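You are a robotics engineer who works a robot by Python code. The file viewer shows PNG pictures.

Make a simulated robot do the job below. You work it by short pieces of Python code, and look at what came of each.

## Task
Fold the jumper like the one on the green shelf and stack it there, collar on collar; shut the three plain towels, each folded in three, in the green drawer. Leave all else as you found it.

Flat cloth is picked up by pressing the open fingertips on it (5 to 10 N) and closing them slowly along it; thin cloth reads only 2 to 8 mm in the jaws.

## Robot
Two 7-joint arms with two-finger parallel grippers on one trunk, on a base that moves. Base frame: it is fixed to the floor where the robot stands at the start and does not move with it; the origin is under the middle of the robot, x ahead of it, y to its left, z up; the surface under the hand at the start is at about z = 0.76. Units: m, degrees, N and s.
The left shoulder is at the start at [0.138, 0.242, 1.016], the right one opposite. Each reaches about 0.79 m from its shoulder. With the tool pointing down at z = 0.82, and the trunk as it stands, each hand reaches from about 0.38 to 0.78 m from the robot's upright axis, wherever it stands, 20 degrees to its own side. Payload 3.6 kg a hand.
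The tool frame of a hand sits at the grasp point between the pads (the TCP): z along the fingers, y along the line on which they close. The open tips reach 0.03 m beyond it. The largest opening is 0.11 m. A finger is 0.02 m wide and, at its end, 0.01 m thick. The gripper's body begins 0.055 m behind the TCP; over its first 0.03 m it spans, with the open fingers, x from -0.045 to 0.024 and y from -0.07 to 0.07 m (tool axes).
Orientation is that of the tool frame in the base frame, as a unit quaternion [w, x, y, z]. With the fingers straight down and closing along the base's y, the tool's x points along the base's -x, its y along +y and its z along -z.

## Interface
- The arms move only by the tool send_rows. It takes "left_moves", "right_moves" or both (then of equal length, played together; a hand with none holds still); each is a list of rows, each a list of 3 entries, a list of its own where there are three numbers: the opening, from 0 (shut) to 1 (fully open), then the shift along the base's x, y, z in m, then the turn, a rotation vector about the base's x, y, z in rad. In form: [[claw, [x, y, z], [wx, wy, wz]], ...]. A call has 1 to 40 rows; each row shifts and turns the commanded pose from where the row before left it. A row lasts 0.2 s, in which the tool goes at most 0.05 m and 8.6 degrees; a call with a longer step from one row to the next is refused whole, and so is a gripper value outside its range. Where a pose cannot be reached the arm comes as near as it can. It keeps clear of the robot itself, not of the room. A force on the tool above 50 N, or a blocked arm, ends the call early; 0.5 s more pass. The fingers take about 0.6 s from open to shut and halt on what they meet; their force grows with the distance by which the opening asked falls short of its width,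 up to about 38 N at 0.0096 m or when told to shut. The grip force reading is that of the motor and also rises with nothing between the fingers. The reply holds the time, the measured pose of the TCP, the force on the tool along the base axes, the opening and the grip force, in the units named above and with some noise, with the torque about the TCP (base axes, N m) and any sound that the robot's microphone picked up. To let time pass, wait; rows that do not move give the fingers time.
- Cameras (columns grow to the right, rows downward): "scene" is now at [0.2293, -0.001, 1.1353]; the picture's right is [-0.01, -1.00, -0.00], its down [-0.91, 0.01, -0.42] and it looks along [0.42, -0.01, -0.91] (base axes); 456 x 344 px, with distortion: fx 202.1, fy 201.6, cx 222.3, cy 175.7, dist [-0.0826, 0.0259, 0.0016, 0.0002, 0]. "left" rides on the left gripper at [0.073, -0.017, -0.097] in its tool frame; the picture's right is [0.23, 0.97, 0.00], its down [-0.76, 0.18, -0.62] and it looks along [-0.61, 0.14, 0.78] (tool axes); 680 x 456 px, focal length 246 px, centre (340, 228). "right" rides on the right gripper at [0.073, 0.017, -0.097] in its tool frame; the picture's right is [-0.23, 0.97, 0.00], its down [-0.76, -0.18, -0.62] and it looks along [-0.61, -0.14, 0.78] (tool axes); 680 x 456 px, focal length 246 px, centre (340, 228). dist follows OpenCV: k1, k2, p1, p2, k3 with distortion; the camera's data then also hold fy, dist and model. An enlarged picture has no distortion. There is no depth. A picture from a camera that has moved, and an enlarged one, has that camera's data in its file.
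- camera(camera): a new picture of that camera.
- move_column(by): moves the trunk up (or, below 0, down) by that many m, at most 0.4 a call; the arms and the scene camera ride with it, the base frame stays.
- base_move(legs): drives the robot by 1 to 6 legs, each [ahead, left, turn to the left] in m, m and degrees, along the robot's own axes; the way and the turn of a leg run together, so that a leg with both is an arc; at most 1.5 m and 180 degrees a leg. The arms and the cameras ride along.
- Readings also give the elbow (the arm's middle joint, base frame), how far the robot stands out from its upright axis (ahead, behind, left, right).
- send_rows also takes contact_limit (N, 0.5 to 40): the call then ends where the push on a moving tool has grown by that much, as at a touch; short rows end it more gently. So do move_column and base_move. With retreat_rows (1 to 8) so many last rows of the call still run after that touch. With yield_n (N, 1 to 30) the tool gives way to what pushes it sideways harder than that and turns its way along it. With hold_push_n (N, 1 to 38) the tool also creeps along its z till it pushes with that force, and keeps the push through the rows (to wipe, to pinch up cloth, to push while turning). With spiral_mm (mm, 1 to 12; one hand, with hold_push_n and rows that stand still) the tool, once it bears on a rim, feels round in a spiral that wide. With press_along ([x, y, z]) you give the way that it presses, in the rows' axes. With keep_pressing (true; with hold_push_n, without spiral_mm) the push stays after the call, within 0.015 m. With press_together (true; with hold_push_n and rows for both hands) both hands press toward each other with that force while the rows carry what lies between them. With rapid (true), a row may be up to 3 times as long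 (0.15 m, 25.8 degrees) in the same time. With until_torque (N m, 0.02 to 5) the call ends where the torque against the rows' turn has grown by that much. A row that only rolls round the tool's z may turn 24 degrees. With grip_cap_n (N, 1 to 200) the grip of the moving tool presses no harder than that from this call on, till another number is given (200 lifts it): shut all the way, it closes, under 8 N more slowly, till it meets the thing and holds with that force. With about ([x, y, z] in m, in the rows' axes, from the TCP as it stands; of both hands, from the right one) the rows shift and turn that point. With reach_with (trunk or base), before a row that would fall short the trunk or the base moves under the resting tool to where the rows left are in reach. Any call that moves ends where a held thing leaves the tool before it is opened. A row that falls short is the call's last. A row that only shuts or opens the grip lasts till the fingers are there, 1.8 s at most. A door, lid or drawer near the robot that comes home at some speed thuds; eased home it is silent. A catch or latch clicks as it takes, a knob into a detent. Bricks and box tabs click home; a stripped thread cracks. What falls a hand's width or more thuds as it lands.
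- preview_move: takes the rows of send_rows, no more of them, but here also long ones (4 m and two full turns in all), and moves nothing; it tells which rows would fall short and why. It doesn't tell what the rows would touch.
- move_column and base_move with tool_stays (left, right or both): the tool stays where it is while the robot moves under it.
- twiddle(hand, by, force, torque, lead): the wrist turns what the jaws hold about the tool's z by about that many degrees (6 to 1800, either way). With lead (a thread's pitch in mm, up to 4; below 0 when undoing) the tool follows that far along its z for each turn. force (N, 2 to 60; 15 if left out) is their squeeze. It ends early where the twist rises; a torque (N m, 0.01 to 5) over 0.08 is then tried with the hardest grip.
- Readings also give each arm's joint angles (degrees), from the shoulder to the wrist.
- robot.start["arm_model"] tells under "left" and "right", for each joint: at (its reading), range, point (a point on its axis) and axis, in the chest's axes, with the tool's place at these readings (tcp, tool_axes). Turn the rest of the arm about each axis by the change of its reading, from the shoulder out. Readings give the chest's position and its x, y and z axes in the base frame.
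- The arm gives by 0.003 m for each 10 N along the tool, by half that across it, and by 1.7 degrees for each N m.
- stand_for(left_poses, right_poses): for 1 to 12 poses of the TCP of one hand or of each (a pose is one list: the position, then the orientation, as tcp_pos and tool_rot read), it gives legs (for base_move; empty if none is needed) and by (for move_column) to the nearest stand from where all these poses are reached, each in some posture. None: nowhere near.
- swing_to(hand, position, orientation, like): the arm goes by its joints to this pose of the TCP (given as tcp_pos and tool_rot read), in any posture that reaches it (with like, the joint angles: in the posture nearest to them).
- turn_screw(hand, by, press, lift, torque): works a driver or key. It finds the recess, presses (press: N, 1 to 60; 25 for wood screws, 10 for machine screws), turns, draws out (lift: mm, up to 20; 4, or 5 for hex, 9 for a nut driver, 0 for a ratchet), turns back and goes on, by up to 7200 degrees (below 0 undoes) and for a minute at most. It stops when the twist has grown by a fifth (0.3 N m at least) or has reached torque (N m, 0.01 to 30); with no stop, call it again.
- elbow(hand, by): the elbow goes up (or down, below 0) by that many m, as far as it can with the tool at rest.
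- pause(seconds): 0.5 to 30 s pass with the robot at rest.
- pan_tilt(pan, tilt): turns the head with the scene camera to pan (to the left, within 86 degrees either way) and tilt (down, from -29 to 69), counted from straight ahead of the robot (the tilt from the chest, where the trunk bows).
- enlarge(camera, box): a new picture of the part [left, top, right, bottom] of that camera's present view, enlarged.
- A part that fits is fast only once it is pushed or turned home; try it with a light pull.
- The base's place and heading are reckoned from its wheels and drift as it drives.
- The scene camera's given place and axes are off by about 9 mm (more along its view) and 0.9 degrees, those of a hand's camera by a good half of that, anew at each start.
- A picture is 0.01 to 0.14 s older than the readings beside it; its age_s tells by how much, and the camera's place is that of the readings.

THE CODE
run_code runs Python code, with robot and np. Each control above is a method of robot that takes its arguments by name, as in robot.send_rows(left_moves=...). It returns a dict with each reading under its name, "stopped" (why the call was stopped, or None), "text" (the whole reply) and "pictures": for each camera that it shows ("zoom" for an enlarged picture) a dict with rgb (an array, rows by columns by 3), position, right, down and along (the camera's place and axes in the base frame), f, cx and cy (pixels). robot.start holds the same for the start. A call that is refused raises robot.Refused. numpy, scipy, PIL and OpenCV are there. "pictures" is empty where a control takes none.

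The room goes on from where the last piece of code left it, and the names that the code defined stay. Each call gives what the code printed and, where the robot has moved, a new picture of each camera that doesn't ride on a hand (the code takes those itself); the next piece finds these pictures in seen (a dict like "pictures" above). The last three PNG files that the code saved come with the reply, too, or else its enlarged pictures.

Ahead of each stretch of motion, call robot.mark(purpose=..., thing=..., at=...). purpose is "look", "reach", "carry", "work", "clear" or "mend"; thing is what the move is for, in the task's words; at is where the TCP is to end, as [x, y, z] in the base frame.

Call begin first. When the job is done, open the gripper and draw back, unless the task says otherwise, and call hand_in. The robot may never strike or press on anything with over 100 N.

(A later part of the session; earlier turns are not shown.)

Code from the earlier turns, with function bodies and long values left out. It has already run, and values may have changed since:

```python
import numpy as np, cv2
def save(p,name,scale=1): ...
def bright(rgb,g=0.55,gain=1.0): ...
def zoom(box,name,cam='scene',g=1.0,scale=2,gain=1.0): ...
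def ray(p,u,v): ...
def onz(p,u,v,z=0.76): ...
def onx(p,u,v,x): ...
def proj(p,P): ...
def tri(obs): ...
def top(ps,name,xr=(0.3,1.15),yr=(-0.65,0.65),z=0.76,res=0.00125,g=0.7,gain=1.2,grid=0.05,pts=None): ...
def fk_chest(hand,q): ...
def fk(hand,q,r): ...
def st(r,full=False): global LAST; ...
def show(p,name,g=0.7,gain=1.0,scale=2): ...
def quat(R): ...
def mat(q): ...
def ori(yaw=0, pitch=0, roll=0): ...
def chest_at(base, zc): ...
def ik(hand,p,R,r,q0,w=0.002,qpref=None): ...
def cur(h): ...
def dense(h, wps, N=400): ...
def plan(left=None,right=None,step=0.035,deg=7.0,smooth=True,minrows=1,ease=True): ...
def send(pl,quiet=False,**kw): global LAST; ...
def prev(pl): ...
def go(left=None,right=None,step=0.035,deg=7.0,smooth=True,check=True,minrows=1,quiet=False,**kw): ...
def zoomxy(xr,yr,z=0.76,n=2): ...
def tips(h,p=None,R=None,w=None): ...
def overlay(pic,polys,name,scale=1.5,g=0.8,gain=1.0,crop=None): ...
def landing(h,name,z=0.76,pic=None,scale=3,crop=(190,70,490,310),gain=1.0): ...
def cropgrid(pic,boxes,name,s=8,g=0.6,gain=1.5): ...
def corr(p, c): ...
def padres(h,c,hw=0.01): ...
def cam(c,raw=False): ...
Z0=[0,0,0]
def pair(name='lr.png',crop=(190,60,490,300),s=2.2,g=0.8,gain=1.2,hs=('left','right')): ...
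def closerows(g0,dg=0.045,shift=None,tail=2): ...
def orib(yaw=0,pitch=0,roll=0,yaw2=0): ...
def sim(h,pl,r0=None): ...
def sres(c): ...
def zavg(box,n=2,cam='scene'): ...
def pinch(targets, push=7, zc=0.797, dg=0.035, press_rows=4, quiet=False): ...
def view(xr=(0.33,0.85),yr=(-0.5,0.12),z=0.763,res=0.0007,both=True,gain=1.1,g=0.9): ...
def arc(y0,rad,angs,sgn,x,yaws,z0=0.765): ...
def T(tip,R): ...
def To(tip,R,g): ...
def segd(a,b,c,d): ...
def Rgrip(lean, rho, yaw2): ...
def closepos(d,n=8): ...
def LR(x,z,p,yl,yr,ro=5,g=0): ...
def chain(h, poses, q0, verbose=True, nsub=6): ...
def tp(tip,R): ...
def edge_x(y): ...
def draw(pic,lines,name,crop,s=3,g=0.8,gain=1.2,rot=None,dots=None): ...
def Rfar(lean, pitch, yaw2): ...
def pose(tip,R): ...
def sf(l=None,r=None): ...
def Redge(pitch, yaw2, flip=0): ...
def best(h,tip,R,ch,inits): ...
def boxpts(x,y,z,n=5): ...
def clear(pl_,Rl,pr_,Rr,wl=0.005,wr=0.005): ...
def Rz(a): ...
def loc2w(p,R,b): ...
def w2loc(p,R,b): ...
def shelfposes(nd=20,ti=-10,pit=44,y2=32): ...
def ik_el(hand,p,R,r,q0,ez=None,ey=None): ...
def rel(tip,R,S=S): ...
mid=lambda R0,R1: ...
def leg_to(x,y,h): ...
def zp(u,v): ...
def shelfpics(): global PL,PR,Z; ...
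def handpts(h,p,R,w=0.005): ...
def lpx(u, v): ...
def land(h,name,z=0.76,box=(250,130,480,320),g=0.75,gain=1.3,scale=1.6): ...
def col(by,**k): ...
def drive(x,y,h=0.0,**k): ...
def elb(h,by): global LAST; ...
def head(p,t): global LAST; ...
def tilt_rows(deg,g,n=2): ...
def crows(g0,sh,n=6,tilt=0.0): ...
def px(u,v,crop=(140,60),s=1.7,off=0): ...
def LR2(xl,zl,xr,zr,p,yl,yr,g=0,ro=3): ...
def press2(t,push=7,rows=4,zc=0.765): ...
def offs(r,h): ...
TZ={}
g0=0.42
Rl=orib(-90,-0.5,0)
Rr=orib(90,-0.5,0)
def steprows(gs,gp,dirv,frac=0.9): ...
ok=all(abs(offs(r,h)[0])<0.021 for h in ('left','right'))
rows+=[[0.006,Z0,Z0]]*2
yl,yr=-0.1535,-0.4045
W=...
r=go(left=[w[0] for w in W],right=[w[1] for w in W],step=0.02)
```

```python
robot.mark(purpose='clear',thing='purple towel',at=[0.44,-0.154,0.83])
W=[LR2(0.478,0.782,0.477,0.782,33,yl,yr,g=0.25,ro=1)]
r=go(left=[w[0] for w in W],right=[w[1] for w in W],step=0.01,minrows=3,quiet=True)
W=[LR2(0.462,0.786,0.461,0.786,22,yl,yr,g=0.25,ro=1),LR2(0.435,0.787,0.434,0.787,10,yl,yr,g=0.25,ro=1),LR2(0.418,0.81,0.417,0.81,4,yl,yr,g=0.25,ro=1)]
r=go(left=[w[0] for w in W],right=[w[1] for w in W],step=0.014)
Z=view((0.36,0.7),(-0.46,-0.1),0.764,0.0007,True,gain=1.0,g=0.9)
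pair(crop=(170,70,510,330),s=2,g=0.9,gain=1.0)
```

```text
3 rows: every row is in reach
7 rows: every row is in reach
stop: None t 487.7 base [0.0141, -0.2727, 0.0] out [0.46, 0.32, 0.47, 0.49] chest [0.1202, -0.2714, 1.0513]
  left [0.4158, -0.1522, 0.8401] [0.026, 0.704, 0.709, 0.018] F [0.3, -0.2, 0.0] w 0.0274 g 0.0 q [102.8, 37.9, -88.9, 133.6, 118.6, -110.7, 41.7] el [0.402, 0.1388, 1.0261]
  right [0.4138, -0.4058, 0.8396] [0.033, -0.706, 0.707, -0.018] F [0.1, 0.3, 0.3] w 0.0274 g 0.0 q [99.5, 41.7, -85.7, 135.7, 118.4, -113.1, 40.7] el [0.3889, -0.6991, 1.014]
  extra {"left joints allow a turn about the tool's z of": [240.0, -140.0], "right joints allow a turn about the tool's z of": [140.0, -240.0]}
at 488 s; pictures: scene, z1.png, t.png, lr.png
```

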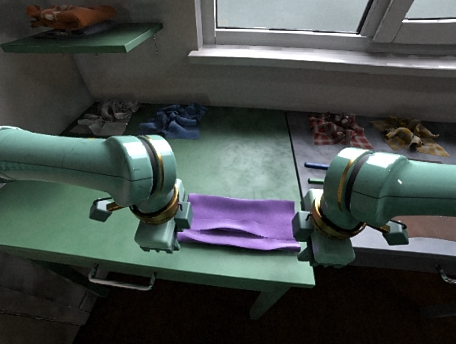

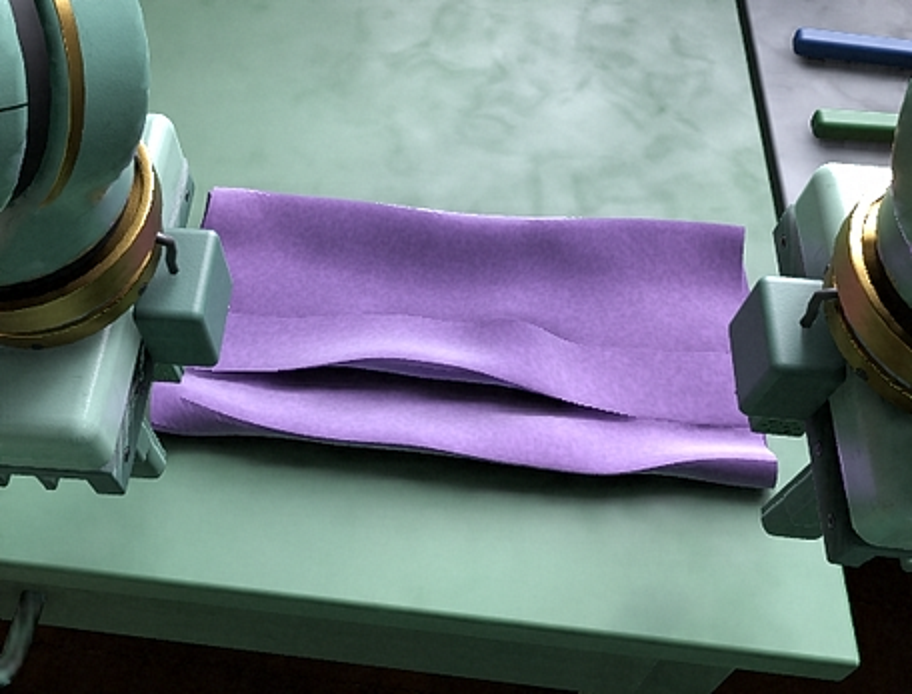

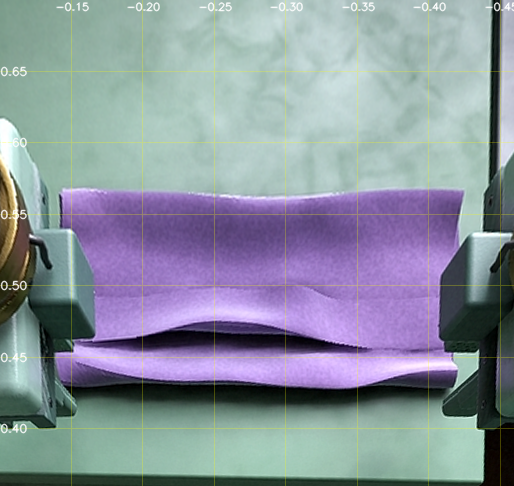

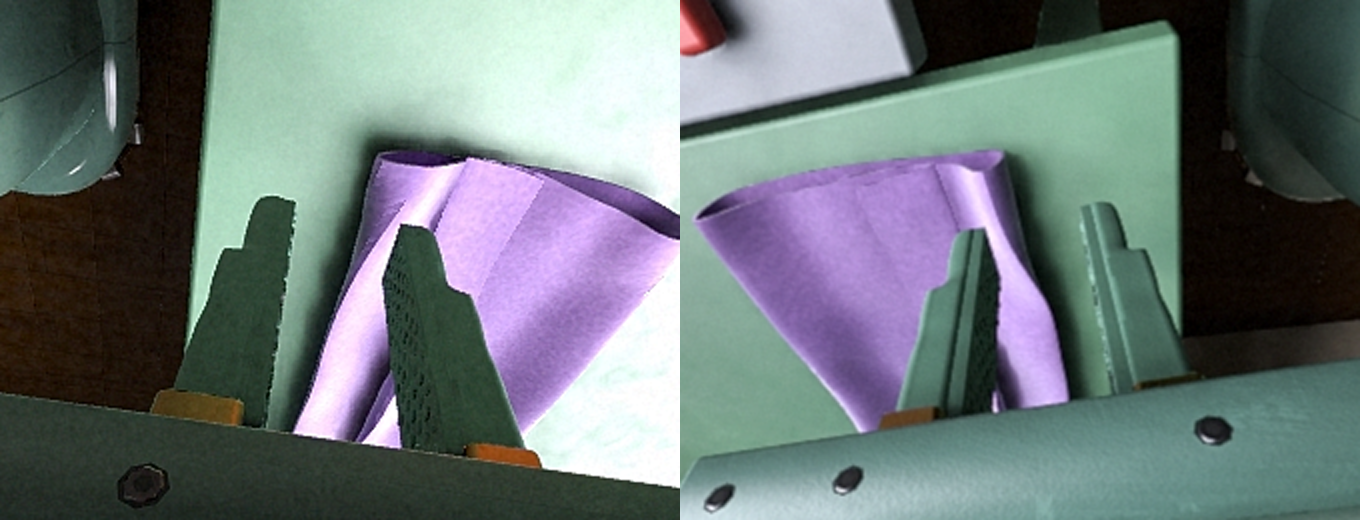

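```python
robot.mark(purpose='work',thing='purple towel (smooth the edge)',at=[0.467,-0.16,0.792])
yl,yr=-0.159,-0.401
gA=0.14
W=[LR2(0.46,0.80,0.459,0.80,1,yl,yr,g=0.18,ro=0),LR2(0.492,0.783,0.4905,0.783,0.5,yl,yr,g=gA,ro=0),LR2(0.4935,0.765,0.4915,0.766,0.5,yl,yr,g=gA,ro=0)]
r=go(left=[w[0] for w in W],right=[w[1] for w in W],step=0.018,quiet=True)
r=send({'left_moves':[[gA,Z0,Z0]]*3,'right_moves':[[gA,Z0,Z0]]*3},hold_push_n=2.5,quiet=True)
for h in ('left','right'): print(h,r[h+'_tcp_pos'],r[h+'_wrist_force'],offs(r,h))
pair('a.png',crop=(200,110,480,300),s=2.4,g=0.9,gain=1.0)
gs=np.linspace(gA,0.6,9)[1:]; rows=[[float(g),[-0.026/8,0,0],Z0] for g in gs]
r=send({'left_moves':rows,'right_moves':rows},hold_push_n=2.5)
pair(crop=(170,90,510,300),s=2,g=0.9,gain=1.0)
Z=view((0.36,0.7),(-0.46,-0.1),0.764,0.0007,False,gain=1.0,g=0.9)
```

```text
7 rows: every row is in reach
left [0.4933, -0.1594, 0.7924] [0.3, -0.3, 0.2] [-0.045  0.145]
right [0.4913, -0.4003, 0.7943] [0.2, 0.0, 0.7] [0.006 0.086]
stop: None t 492.9 base [0.0141, -0.2727, 0.0] out [0.51, 0.32, 0.45, 0.47] chest [0.1195, -0.2715, 1.0524]
  left [0.4672, -0.1594, 0.7913] [0.004, 0.708, 0.706, 0.004] F [1.4, -0.3, 3.0] w 0.0661 g 0.1 q [94.0, 34.6, -88.0, 118.5, 112.9, -109.8, 29.0] el [0.4038, 0.1238, 0.9861]
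  right [0.4661, -0.4011, 0.7945] [0.003, -0.707, 0.708, -0.004] F [0.4, 0.3, 0.3] w 0.0658 g 0.1 q [91.9, 37.9, -85.0, 120.3, 113.8, -112.6, 28.6] el [0.394, -0.682, 0.9799]
  extra {"left joints allow a turn about the tool's z of": [220.0, -150.0], "right joints allow a turn about the tool's z of": [150.0, -220.0]}
at 493 s; pictures: scene, a.png, lr.png, t.png
```

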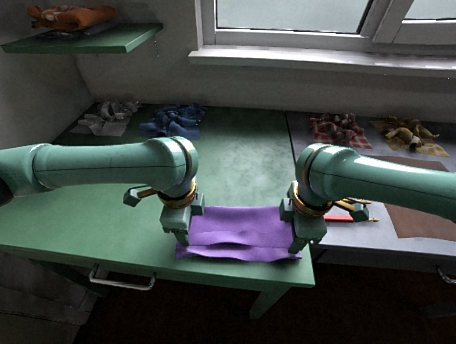

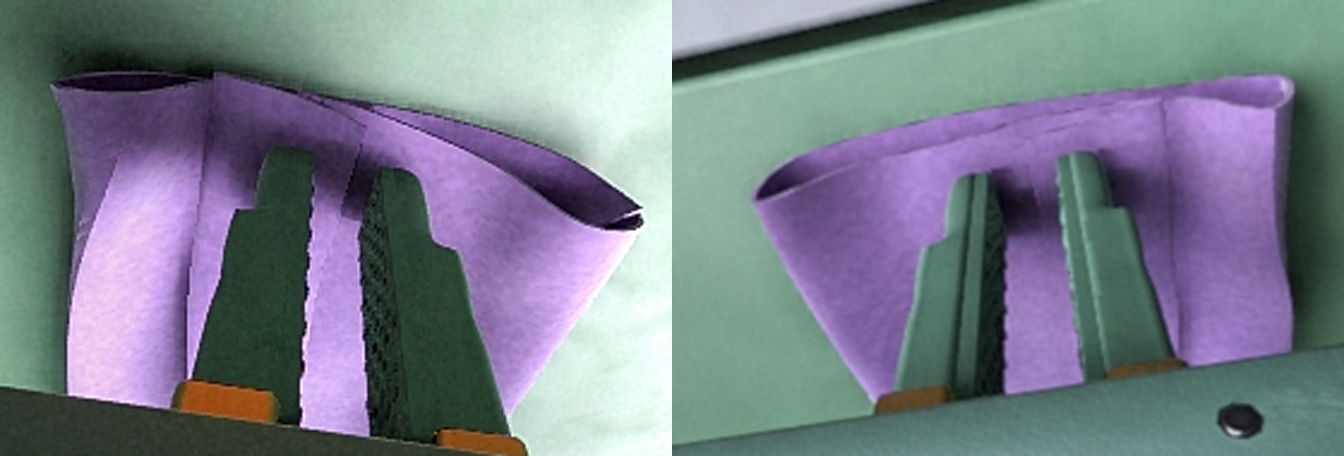

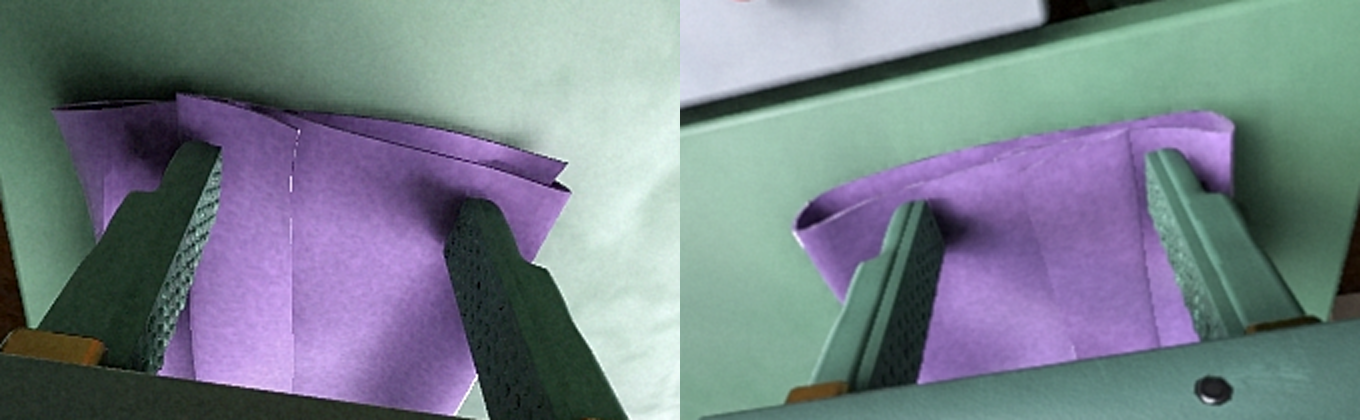

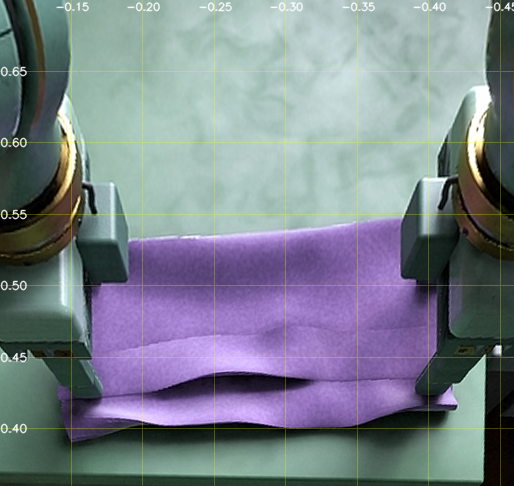

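```python
robot.mark(purpose='mend',thing='purple towel (turned-back edge)',at=[0.49,-0.2,0.83])
r=go(left=[To([0.467,-0.159,0.785],orib(-90,0,0),0.55),To([0.485,-0.17,0.81],orib(-90,0,-8),0.1)],right=[To([0.466,-0.401,0.785],orib(90,0,0),0.55),To([0.50,-0.385,0.81],orib(90,0,8),0.1)],step=0.02)
Z=view((0.36,0.6),(-0.44,-0.12),0.766,0.0004,True,gain=1.0,g=0.9)
pair(crop=(170,60,510,300),s=2,g=0.9,gain=1.0)
```

```text
5 rows: every row is in reach
stop: None t 494.4 base [0.0141, -0.2727, 0.0] out [0.54, 0.32, 0.47, 0.48] chest [0.1196, -0.2715, 1.0524]
  left [0.4848, -0.1659, 0.839] [0.05, 0.705, 0.705, -0.05] F [0.0, 0.1, -0.2] w 0.0109 g 0.1 q [96.3, 37.3, -81.3, 117.0, 118.8, -106.4, 22.5] el [0.4001, 0.137, 1.0019]
  right [0.5005, -0.3884, 0.8394] [-0.047, 0.706, -0.705, -0.049] F [0.2, 0.1, 0.3] w 0.0106 g 0.1 q [94.3, 38.0, -78.3, 114.1, 119.9, -109.5, 20.0] el [0.3969, -0.6821, 0.9939]
  extra {"left joints allow a turn about the tool's z of": [220.0, -190.0], "right joints allow a turn about the tool's z of": [190.0, -220.0]}
at 494 s; pictures: scene, z1.png, t.png, lr.png
```

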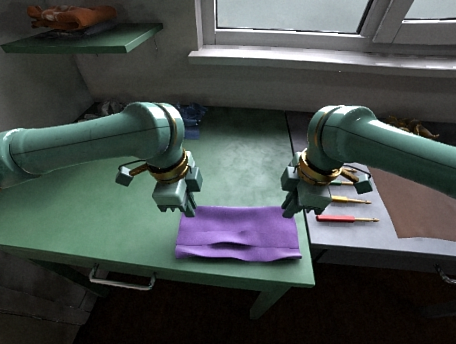

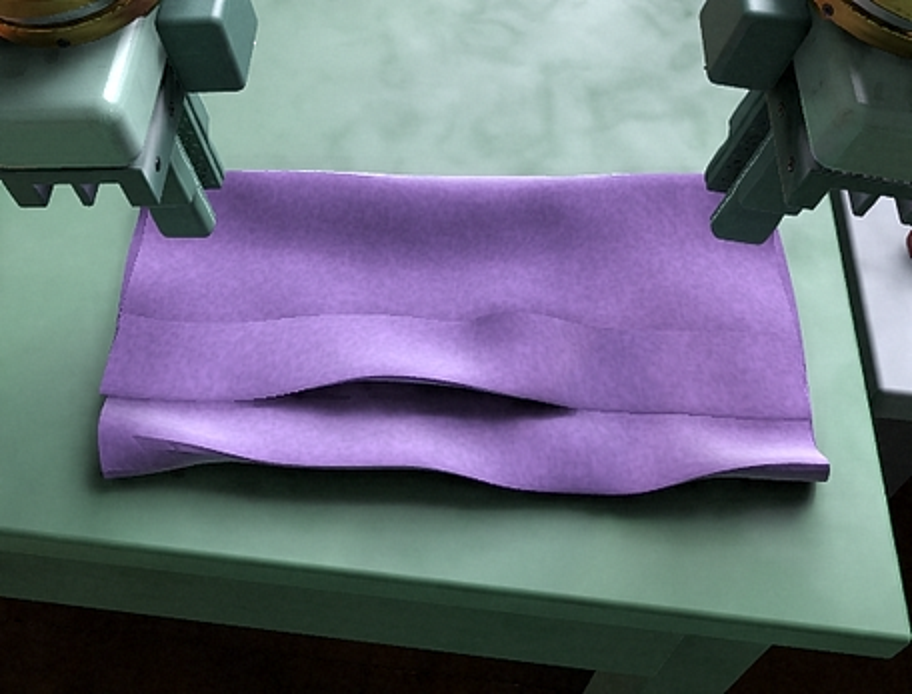

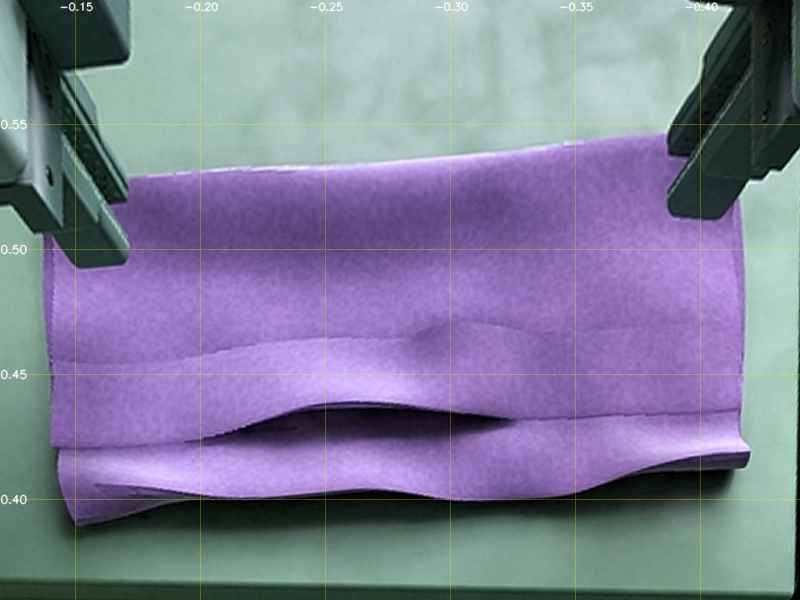

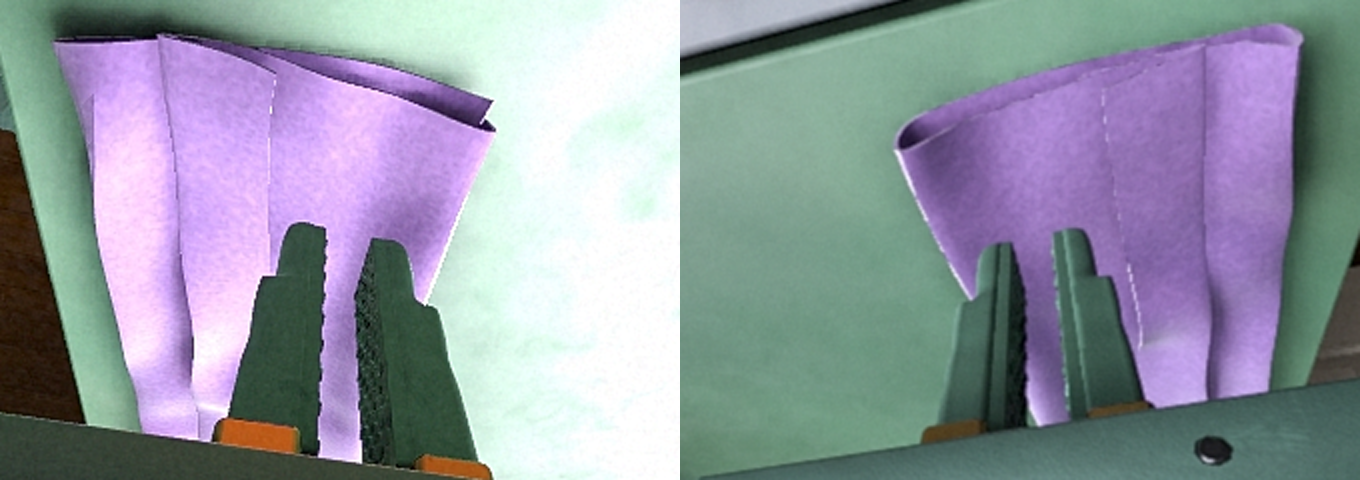

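```python
RLs=orib(-90,0,-10); RRs=orib(90,0,18)
r=go(left=[T([0.488,-0.235,0.795],RLs),T([0.488,-0.268,0.772],RLs),T([0.487,-0.27,0.766],RLs)],right=[T([0.503,-0.36,0.795],RRs),T([0.503,-0.35,0.774],RRs),T([0.503,-0.35,0.7665],RRs)],step=0.018,quiet=True)
r=send({'right_moves':[[0.0,Z0,Z0]]*3},hold_push_n=4,quiet=True); print(r['right_tcp_pos'],r['right_wrist_force'],r['left_tcp_pos'],r['left_wrist_force'])
r=go(left=[T([0.46,-0.27,0.7655],RLs),T([0.435,-0.27,0.7665],RLs),T([0.41,-0.27,0.769],RLs)],step=0.009)
Z=view((0.36,0.6),(-0.44,-0.12),0.766,0.0004,True,gain=1.0,g=0.9)
pair(crop=(170,60,510,300),s=2,g=0.9,gain=1.0)
```

```text
8 rows: every row is in reach
[0.5026, -0.3588, 0.7918] [0.0, 0.3, 2.1] [0.4873, -0.265, 0.7954] [0.3, -0.3, -0.1]
10 rows: every row is in reach
stop: None t 499.7 base [0.0141, -0.2727, 0.0] out [0.55, 0.32, 0.38, 0.48] chest [0.1196, -0.2716, 1.052]
  left [0.4102, -0.2645, 0.7982] [0.062, 0.705, 0.704, -0.062] F [0.6, 0.0, 0.0] w 0.0 g 29.3 q [92.4, 21.4, -88.0, 121.8, 106.4, -101.7, 41.2] el [0.4299, 0.057, 0.9709]
  right [0.5024, -0.3589, 0.7917] [-0.113, 0.699, -0.697, -0.112] F [-0.2, 0.4, 2.5] w 0.0 g 29.8 q [81.7, 37.3, -73.2, 112.4, 107.3, -97.0, 10.0] el [0.3821, -0.68, 0.9409]
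  extra {"left joints allow a turn about the tool's z of": [240.0, -140.0]}
at 500 s; pictures: scene, z1.png, t.png, lr.png
```

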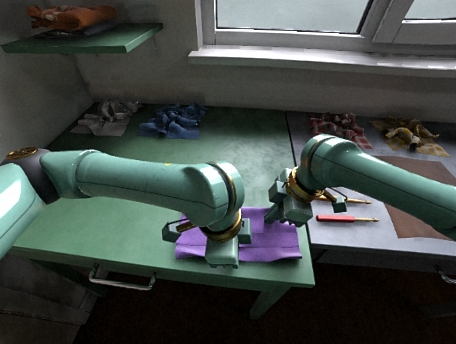

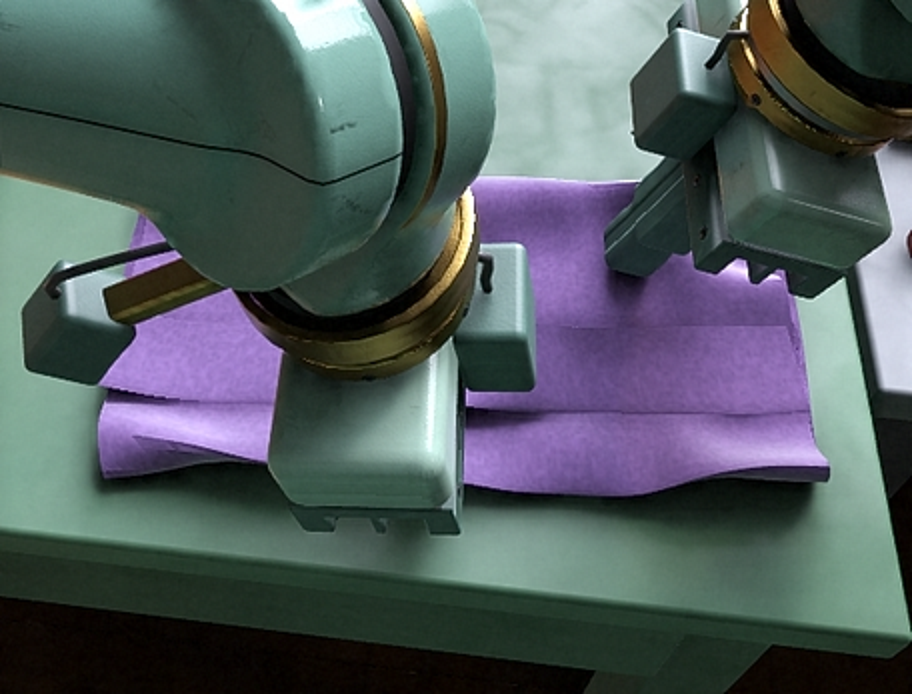

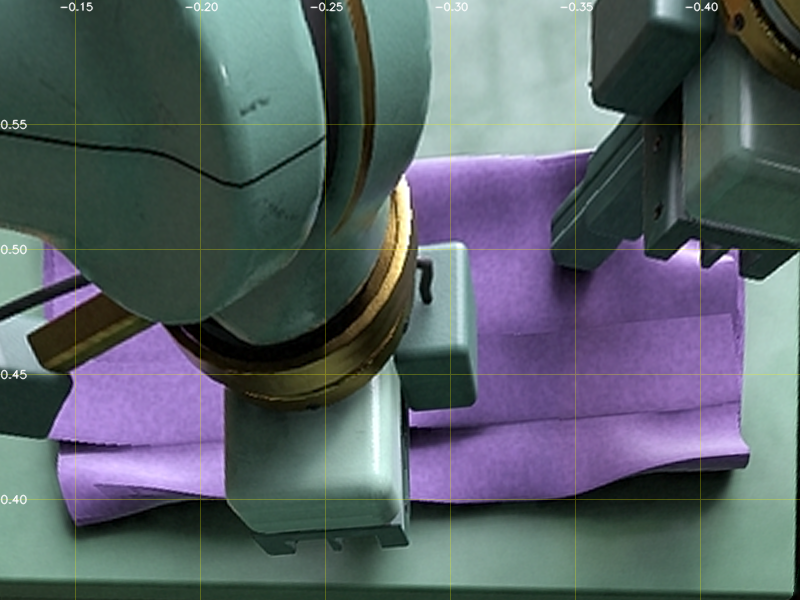

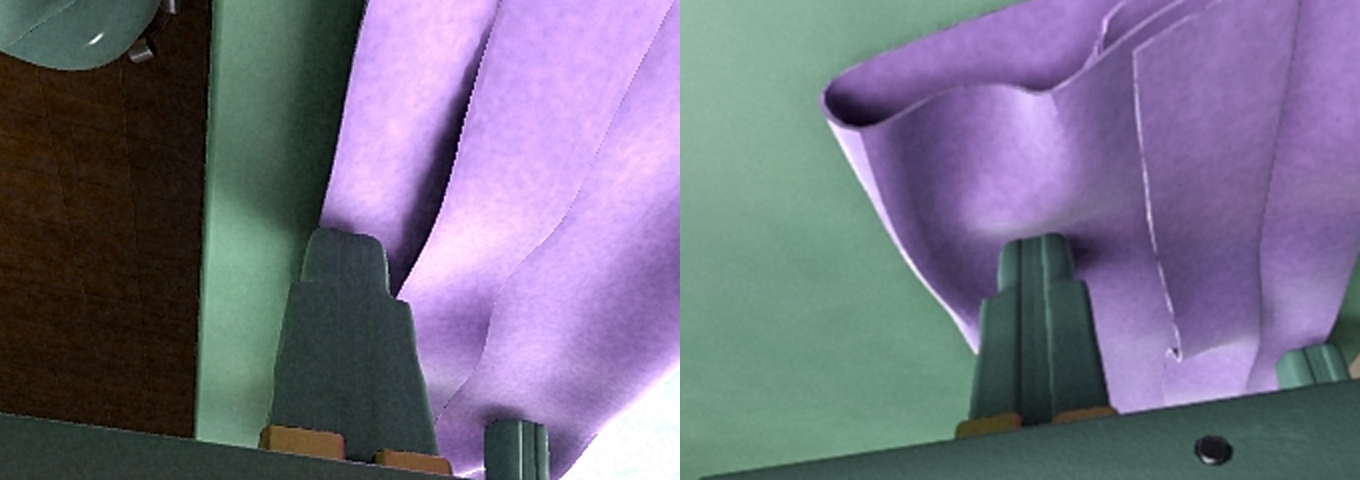

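```python
robot.mark(purpose='mend',thing='purple towel (hang from the first fold and re-lay)',at=[0.40,-0.17,0.79])
g0=0.25
r=go(left=[To([0.405,-0.262,0.792],orib(-90,0,-8),0.1),To([0.402,-0.168,0.795],orib(-90,0,0),g0)],right=[To([0.50,-0.358,0.795],orib(90,0,14),0.1),To([0.42,-0.40,0.795],orib(90,0,0),g0)],step=0.025)
Zl=land('left','l.png',box=(220,90,480,300),gain=1.0,g=0.95); Zr=land('right','r.png',box=(210,90,470,300),gain=1.0,g=0.95)
Z=view((0.36,0.6),(-0.44,-0.12),0.764,0.0004,False,gain=1.0,g=0.9)
```

```text
6 rows: every row is in reach
stop: None t 501.6 base [0.0141, -0.2727, 0.0] out [0.47, 0.32, 0.45, 0.48] chest [0.1204, -0.2713, 1.0508]
  left [0.4016, -0.1675, 0.8253] [0.001, 0.707, 0.708, -0.001] F [0.5, -0.2, 0.2] w 0.028 g 0.0 q [102.1, 34.3, -91.4, 132.1, 119.0, -108.8, 42.9] el [0.4111, 0.122, 1.0201]
  right [0.4205, -0.3997, 0.8245] [0.0, -0.706, 0.708, 0.001] F [0.3, 0.1, 0.7] w 0.0277 g 0.0 q [98.6, 39.4, -87.5, 130.6, 119.9, -112.3, 37.9] el [0.3959, -0.6881, 1.0079]
  extra {"left joints allow a turn about the tool's z of": [240.0, -140.0], "right joints allow a turn about the tool's z of": [150.0, -240.0]}
at 502 s; pictures: scene, l.png, r.png, t.png
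```

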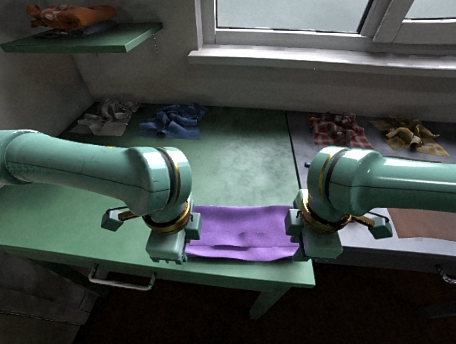

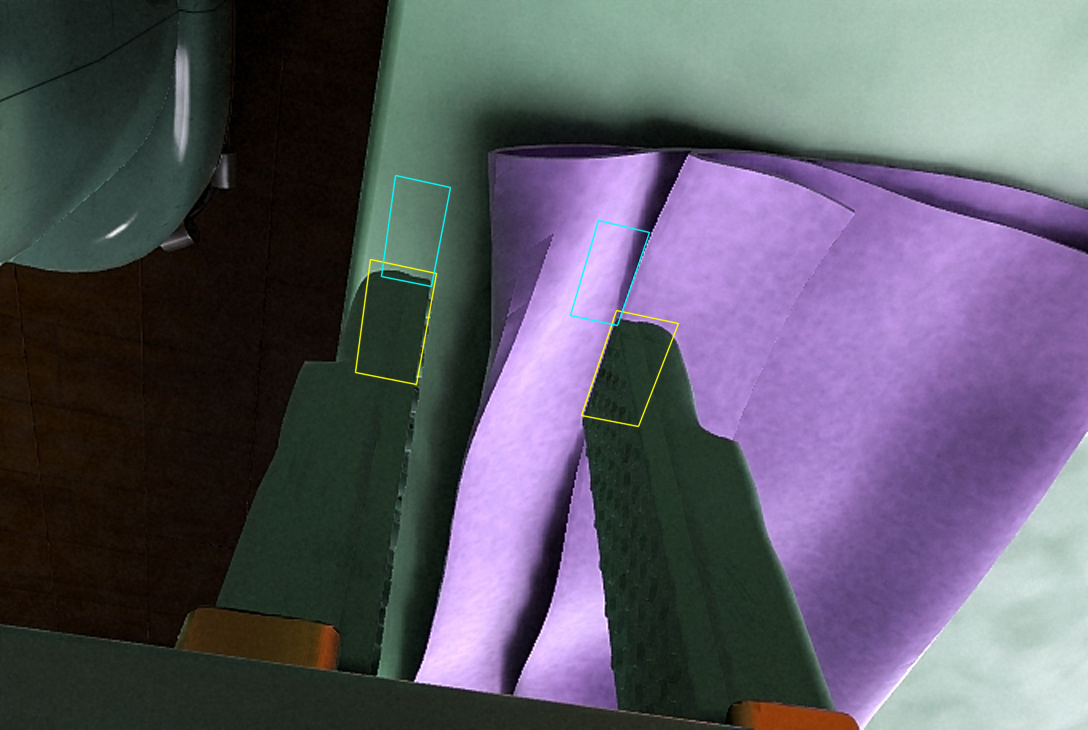

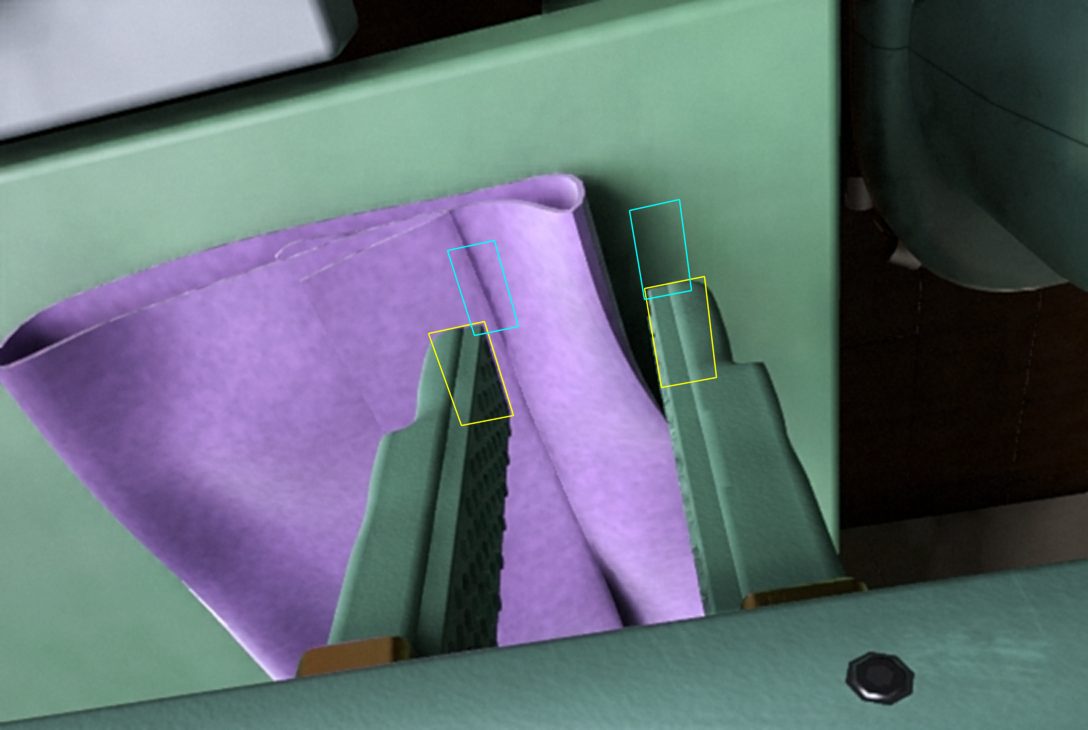

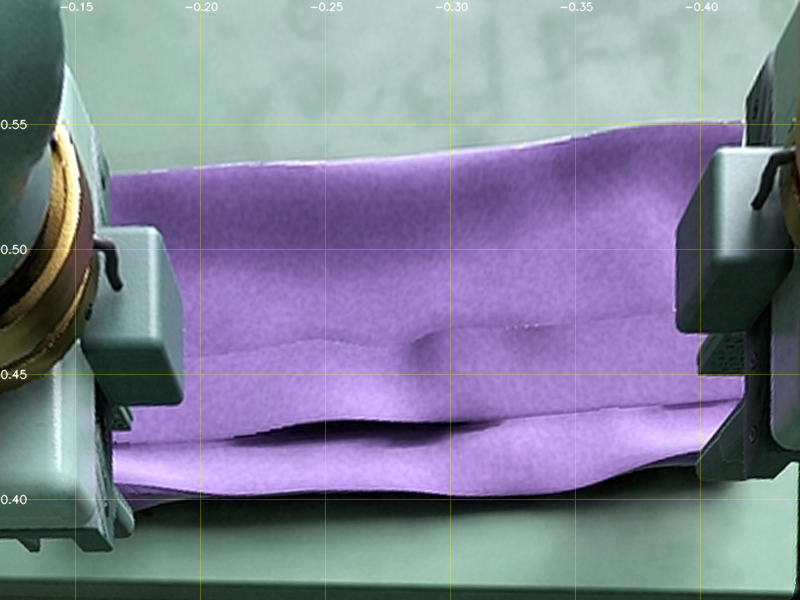

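```python
def press3(t,push=6,rows=4,zc=0.765):
    kw={h:[To([v[0][0],v[0][1],0.78],v[1],v[2]),To([v[0][0],v[0][1],zc],v[1],v[2])] for h,v in t.items()}
    r=go(**kw,step=0.012,quiet=True,check=False)
    for h in t: TZ[h]=np.array(r[h+'_torque'])
    r=send({h+'_moves':[[v[2],Z0,Z0]]*rows for h,v in t.items()},hold_push_n=push,quiet=True)
    for h in t: print(h,r[h+'_tcp_pos'],r[h+'_wrist_force'],'offset',offs(r,h))
    return r
def shut(g0,dirv,frac=0.85,dg=0.034):
    n=int(np.ceil((g0-0.11)/dg)); gs=list(np.linspace(g0,0.112,n+1)[1:])+[0.0]
    rows=steprows(gs,g0,dirv,frac); rows[-1][1]=[0.002*dirv[0],0.002*dirv[1],0.0]
    return rows+[[0.0,Z0,Z0]]*2
r=press3({'left':([0.4035,-0.161],orib(-90,2.5,0),g0),'right':([0.4205,-0.403],orib(90,2.5,0),g0)})
rows=shut(g0,[1,0])
r=send({'left_moves':rows,'right_moves':rows},hold_push_n=6)
if min(r['left_width'],r['right_width'])>0.001:
    r=go(left=[T([0.416,-0.161,0.785],orib(-90,3,-1)),T([0.435,-0.16,0.83],orib(-90,5,-2))],right=[T([0.432,-0.403,0.785],orib(90,3,1)),T([0.445,-0.403,0.83],orib(90,5,2))],step=0.02)
pair(crop=(170,60,510,300),s=2,g=0.9,gain=1.0)
```

```text
left [0.4021, -0.1614, 0.7897] [1.2, 0.6, 4.3] offset [0.013 0.01 ]
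right [0.4191, -0.4029, 0.7903] [0.1, 0.1, 4.4] offset [ 0.015 -0.007]
stop: None t 505.6 base [0.0141, -0.2727, 0.1] out [0.47, 0.32, 0.46, 0.48] chest [0.1195, -0.2714, 1.0506]
  left [0.4096, -0.1624, 0.7917] [0.017, 0.706, 0.708, 0.017] F [-1.9, 0.1, 8.4] w 0.0067 g 16.5 q [96.0, 35.3, -92.5, 131.4, 109.6, -108.9, 41.4] el [0.405, 0.127, 0.991]
  right [0.427, -0.4028, 0.7907] [-0.015, 0.708, -0.706, 0.016] F [-1.6, 0.2, 6.6] w 0.0045 g 4.8 q [93.2, 39.8, -88.9, 129.9, 110.2, -110.8, 35.7] el [0.39, -0.69, 0.9832]
  extra {'left_mean force': [-1.76, -0.7, 8.76], 'right_mean force': [-1.62, 0.32, 6.55], "left joints allow a turn about the tool's z of": [240.0, -140.0], "right joints allow a turn about the tool's z of": [140.0, -230.0]}
5 rows: every row is in reach
stop: None t 507.0 base [0.0141, -0.2727, 0.0] out [0.48, 0.32, 0.47, 0.49] chest [0.1205, -0.2714, 1.0506]
  left [0.4334, -0.1582, 0.8571] [0.04, 0.705, 0.708, 0.017] F [0.4, -0.9, -0.1] w 0.0022 g 37.8 q [105.5, 37.3, -87.9, 130.6, 120.4, -109.7, 38.7] el [0.4039, 0.1369, 1.0378]
  right [0.4436, -0.4038, 0.8586] [0.043, -0.704, 0.709, -0.017] F [-0.3, 1.3, 0.2] w 0.0025 g 37.2 q [103.1, 41.4, -84.9, 130.4, 120.8, -111.8, 35.5] el [0.3919, -0.6973, 1.0298]
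  extra {"left joints allow a turn about the tool's z of": [240.0, -170.0], "right joints allow a turn about the tool's z of": [150.0, -240.0]}
at 507 s; pictures: scene, lr.png
```

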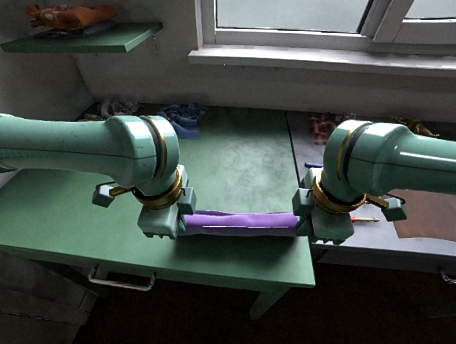

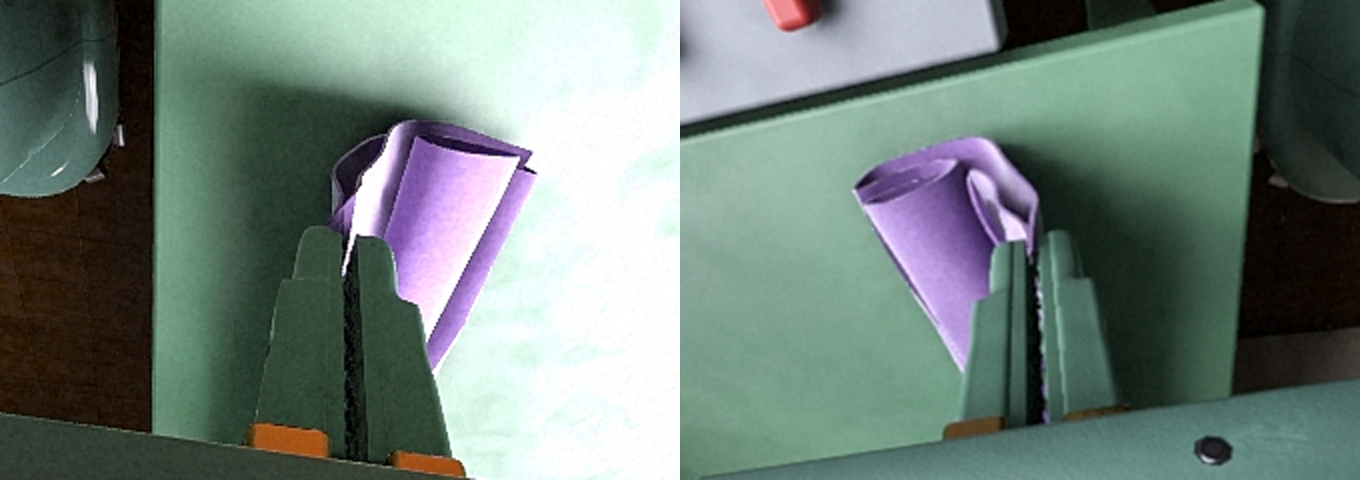

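```python
yl,yr=-0.16,-0.402
W=[LR2(x,z,x,z,p,yl,yr,ro=2) for x,z,p in [(0.47,0.91,10),(0.52,1.0,18),(0.565,1.075,24)]]
r=go(left=[w[0] for w in W],right=[w[1] for w in W],step=0.035)
pair(crop=(100,0,580,330),s=1.4,g=0.9,gain=1.0)
Z=zavg([120,30,370,250],2); show(Z,'z1.png',0.8,1.2)
```

```text
9 rows: every row is in reach
stop: None t 509.7 base [0.0141, -0.2727, 0.0] out [0.57, 0.32, 0.44, 0.46] chest [0.1202, -0.2717, 1.0517]
  left [0.5535, -0.1599, 1.1023] [0.157, 0.69, 0.693, 0.135] F [0.3, -0.9, -0.3] w 0.0022 g 38.6 q [132.5, 30.3, -78.6, 101.0, 137.9, -124.6, 25.5] el [0.3921, 0.1029, 1.1729]
  right [0.5528, -0.4037, 1.1016] [0.156, -0.692, 0.692, -0.135] F [-0.2, 0.5, 0.1] w 0.0025 g 38.5 q [131.0, 33.5, -76.5, 102.7, 138.8, -127.0, 25.3] el [0.3881, -0.661, 1.1641]
  extra {"left joints allow a turn about the tool's z of": [220.0, -180.0], "right joints allow a turn about the tool's z of": [180.0, -220.0]}
at 511 s; pictures: scene, lr.png, z1.png
```

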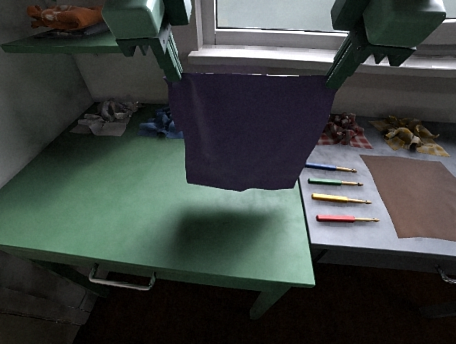

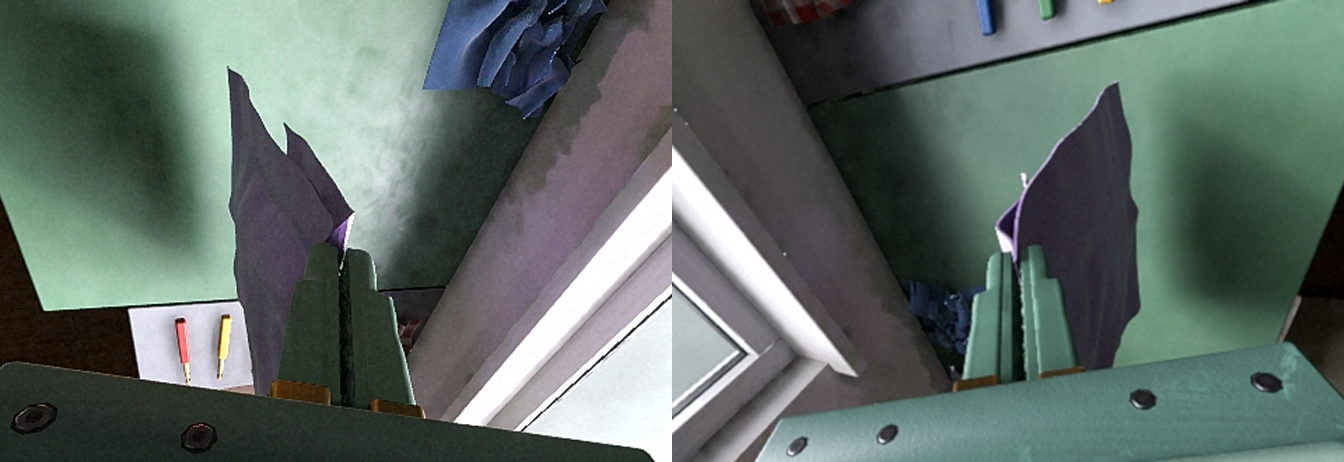

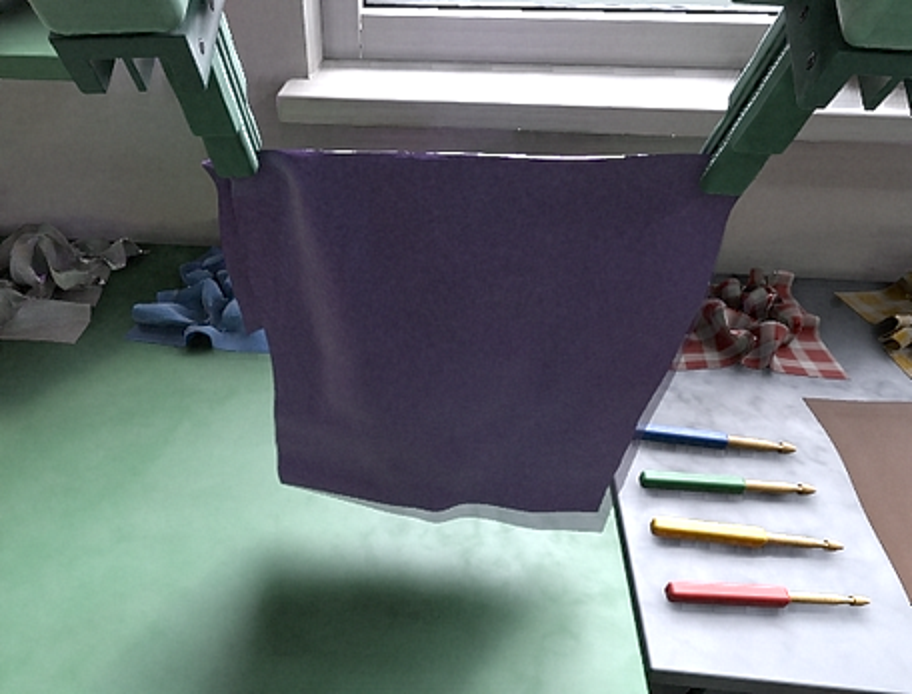

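```python
import time; time.sleep(1.5)
PL=cam('left'); PR=cam('right'); Z=zavg([120,30,370,250],1)
show(PL,'l.png',0.7,1.3,1.6); show(PR,'r.png',0.7,1.3,1.6); show(Z,'z1.png',0.6,1.5)
```

```text
at 513 s; pictures: l.png, r.png, z1.png
```

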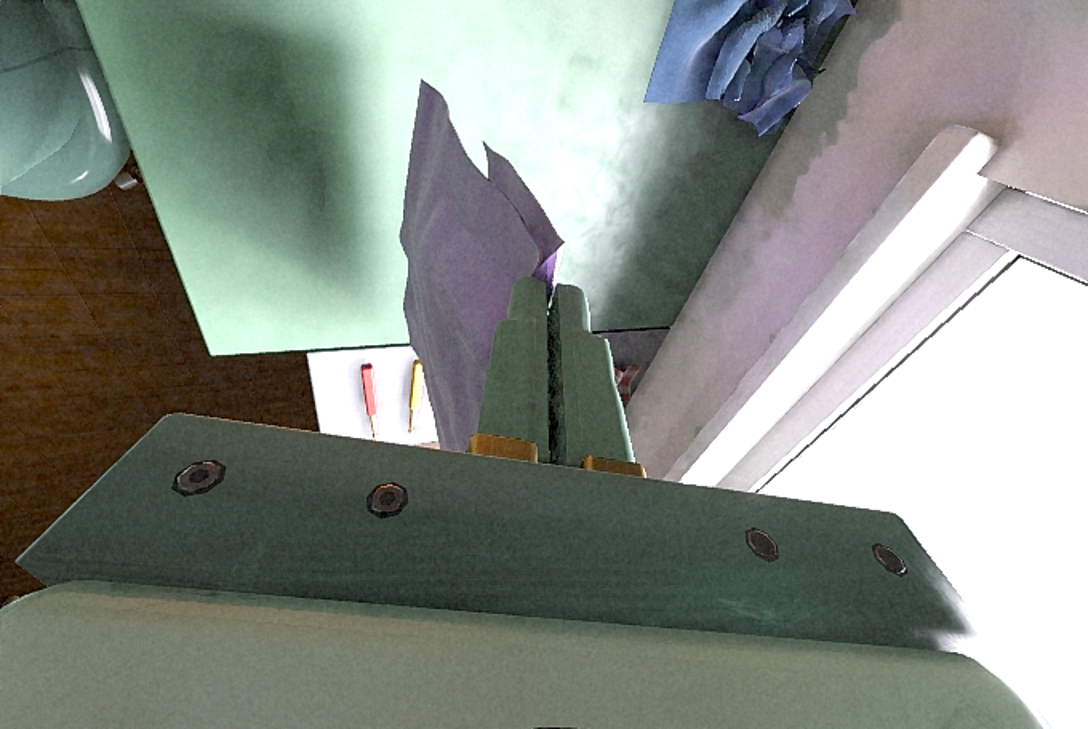

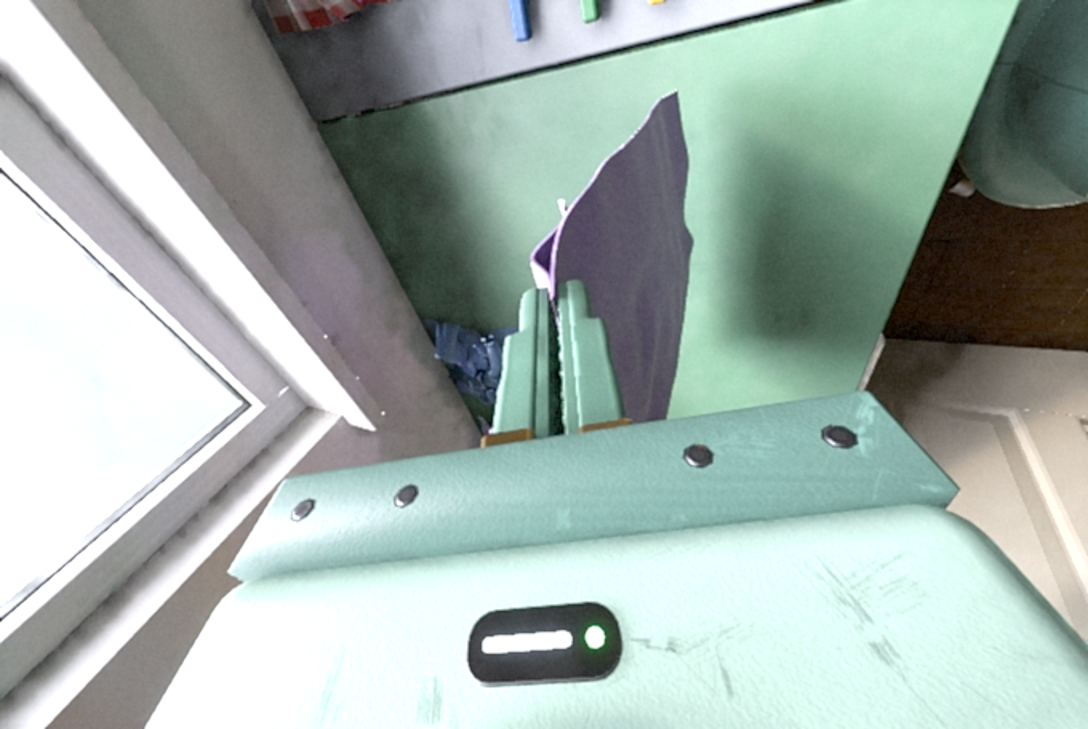

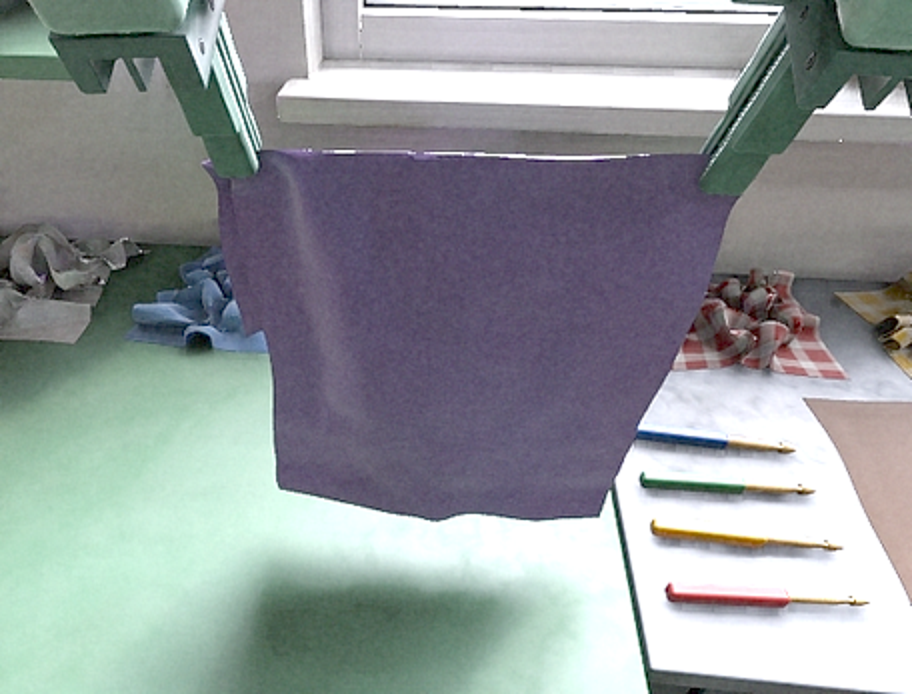

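```python
print('B left',tri([(PL,421/1.6,79/1.6),(Z,279/2,488/2)]))
print('B right',tri([(PR,677/1.6,92/1.6),(Z,599/2,516/2)]))
print('A left',tri([(PL,484/1.6,141/1.6),(Z,246/2,333/2)]))
print('B mid',tri([(PL,401/1.6,238/1.6),(Z,437/2,520/2)]), tri([(PR,692/1.6,242/1.6),(Z,437/2,520/2)]))
print('A right', onx(PR,560/1.6,200/1.6,0.575), onx(PR,560/1.6,200/1.6,0.585))
for h in ('left','right'):
    p,R_,_=cur(h); print(h,p+0.03*R_[:,2])
```

```text
B left (array([ 0.575, -0.141,  0.795]), [0.0004, 0.0004])
B right (array([ 0.57 , -0.419,  0.792]), [0.0009, 0.0009])
A left (array([ 0.576, -0.14 ,  0.958]), [0.0001, 0.0001])
B mid (array([ 0.563, -0.281,  0.78 ]), [0.0006, 0.0006]) (array([ 0.561, -0.282,  0.782]), [0.0013, 0.0013])
A right [ 0.575 -0.428  1.032] [ 0.585 -0.42   1.012]
left [ 0.566 -0.161  1.075]
right [ 0.565 -0.403  1.074]
at 513 s; pictures: none, as the robot has not moved
```

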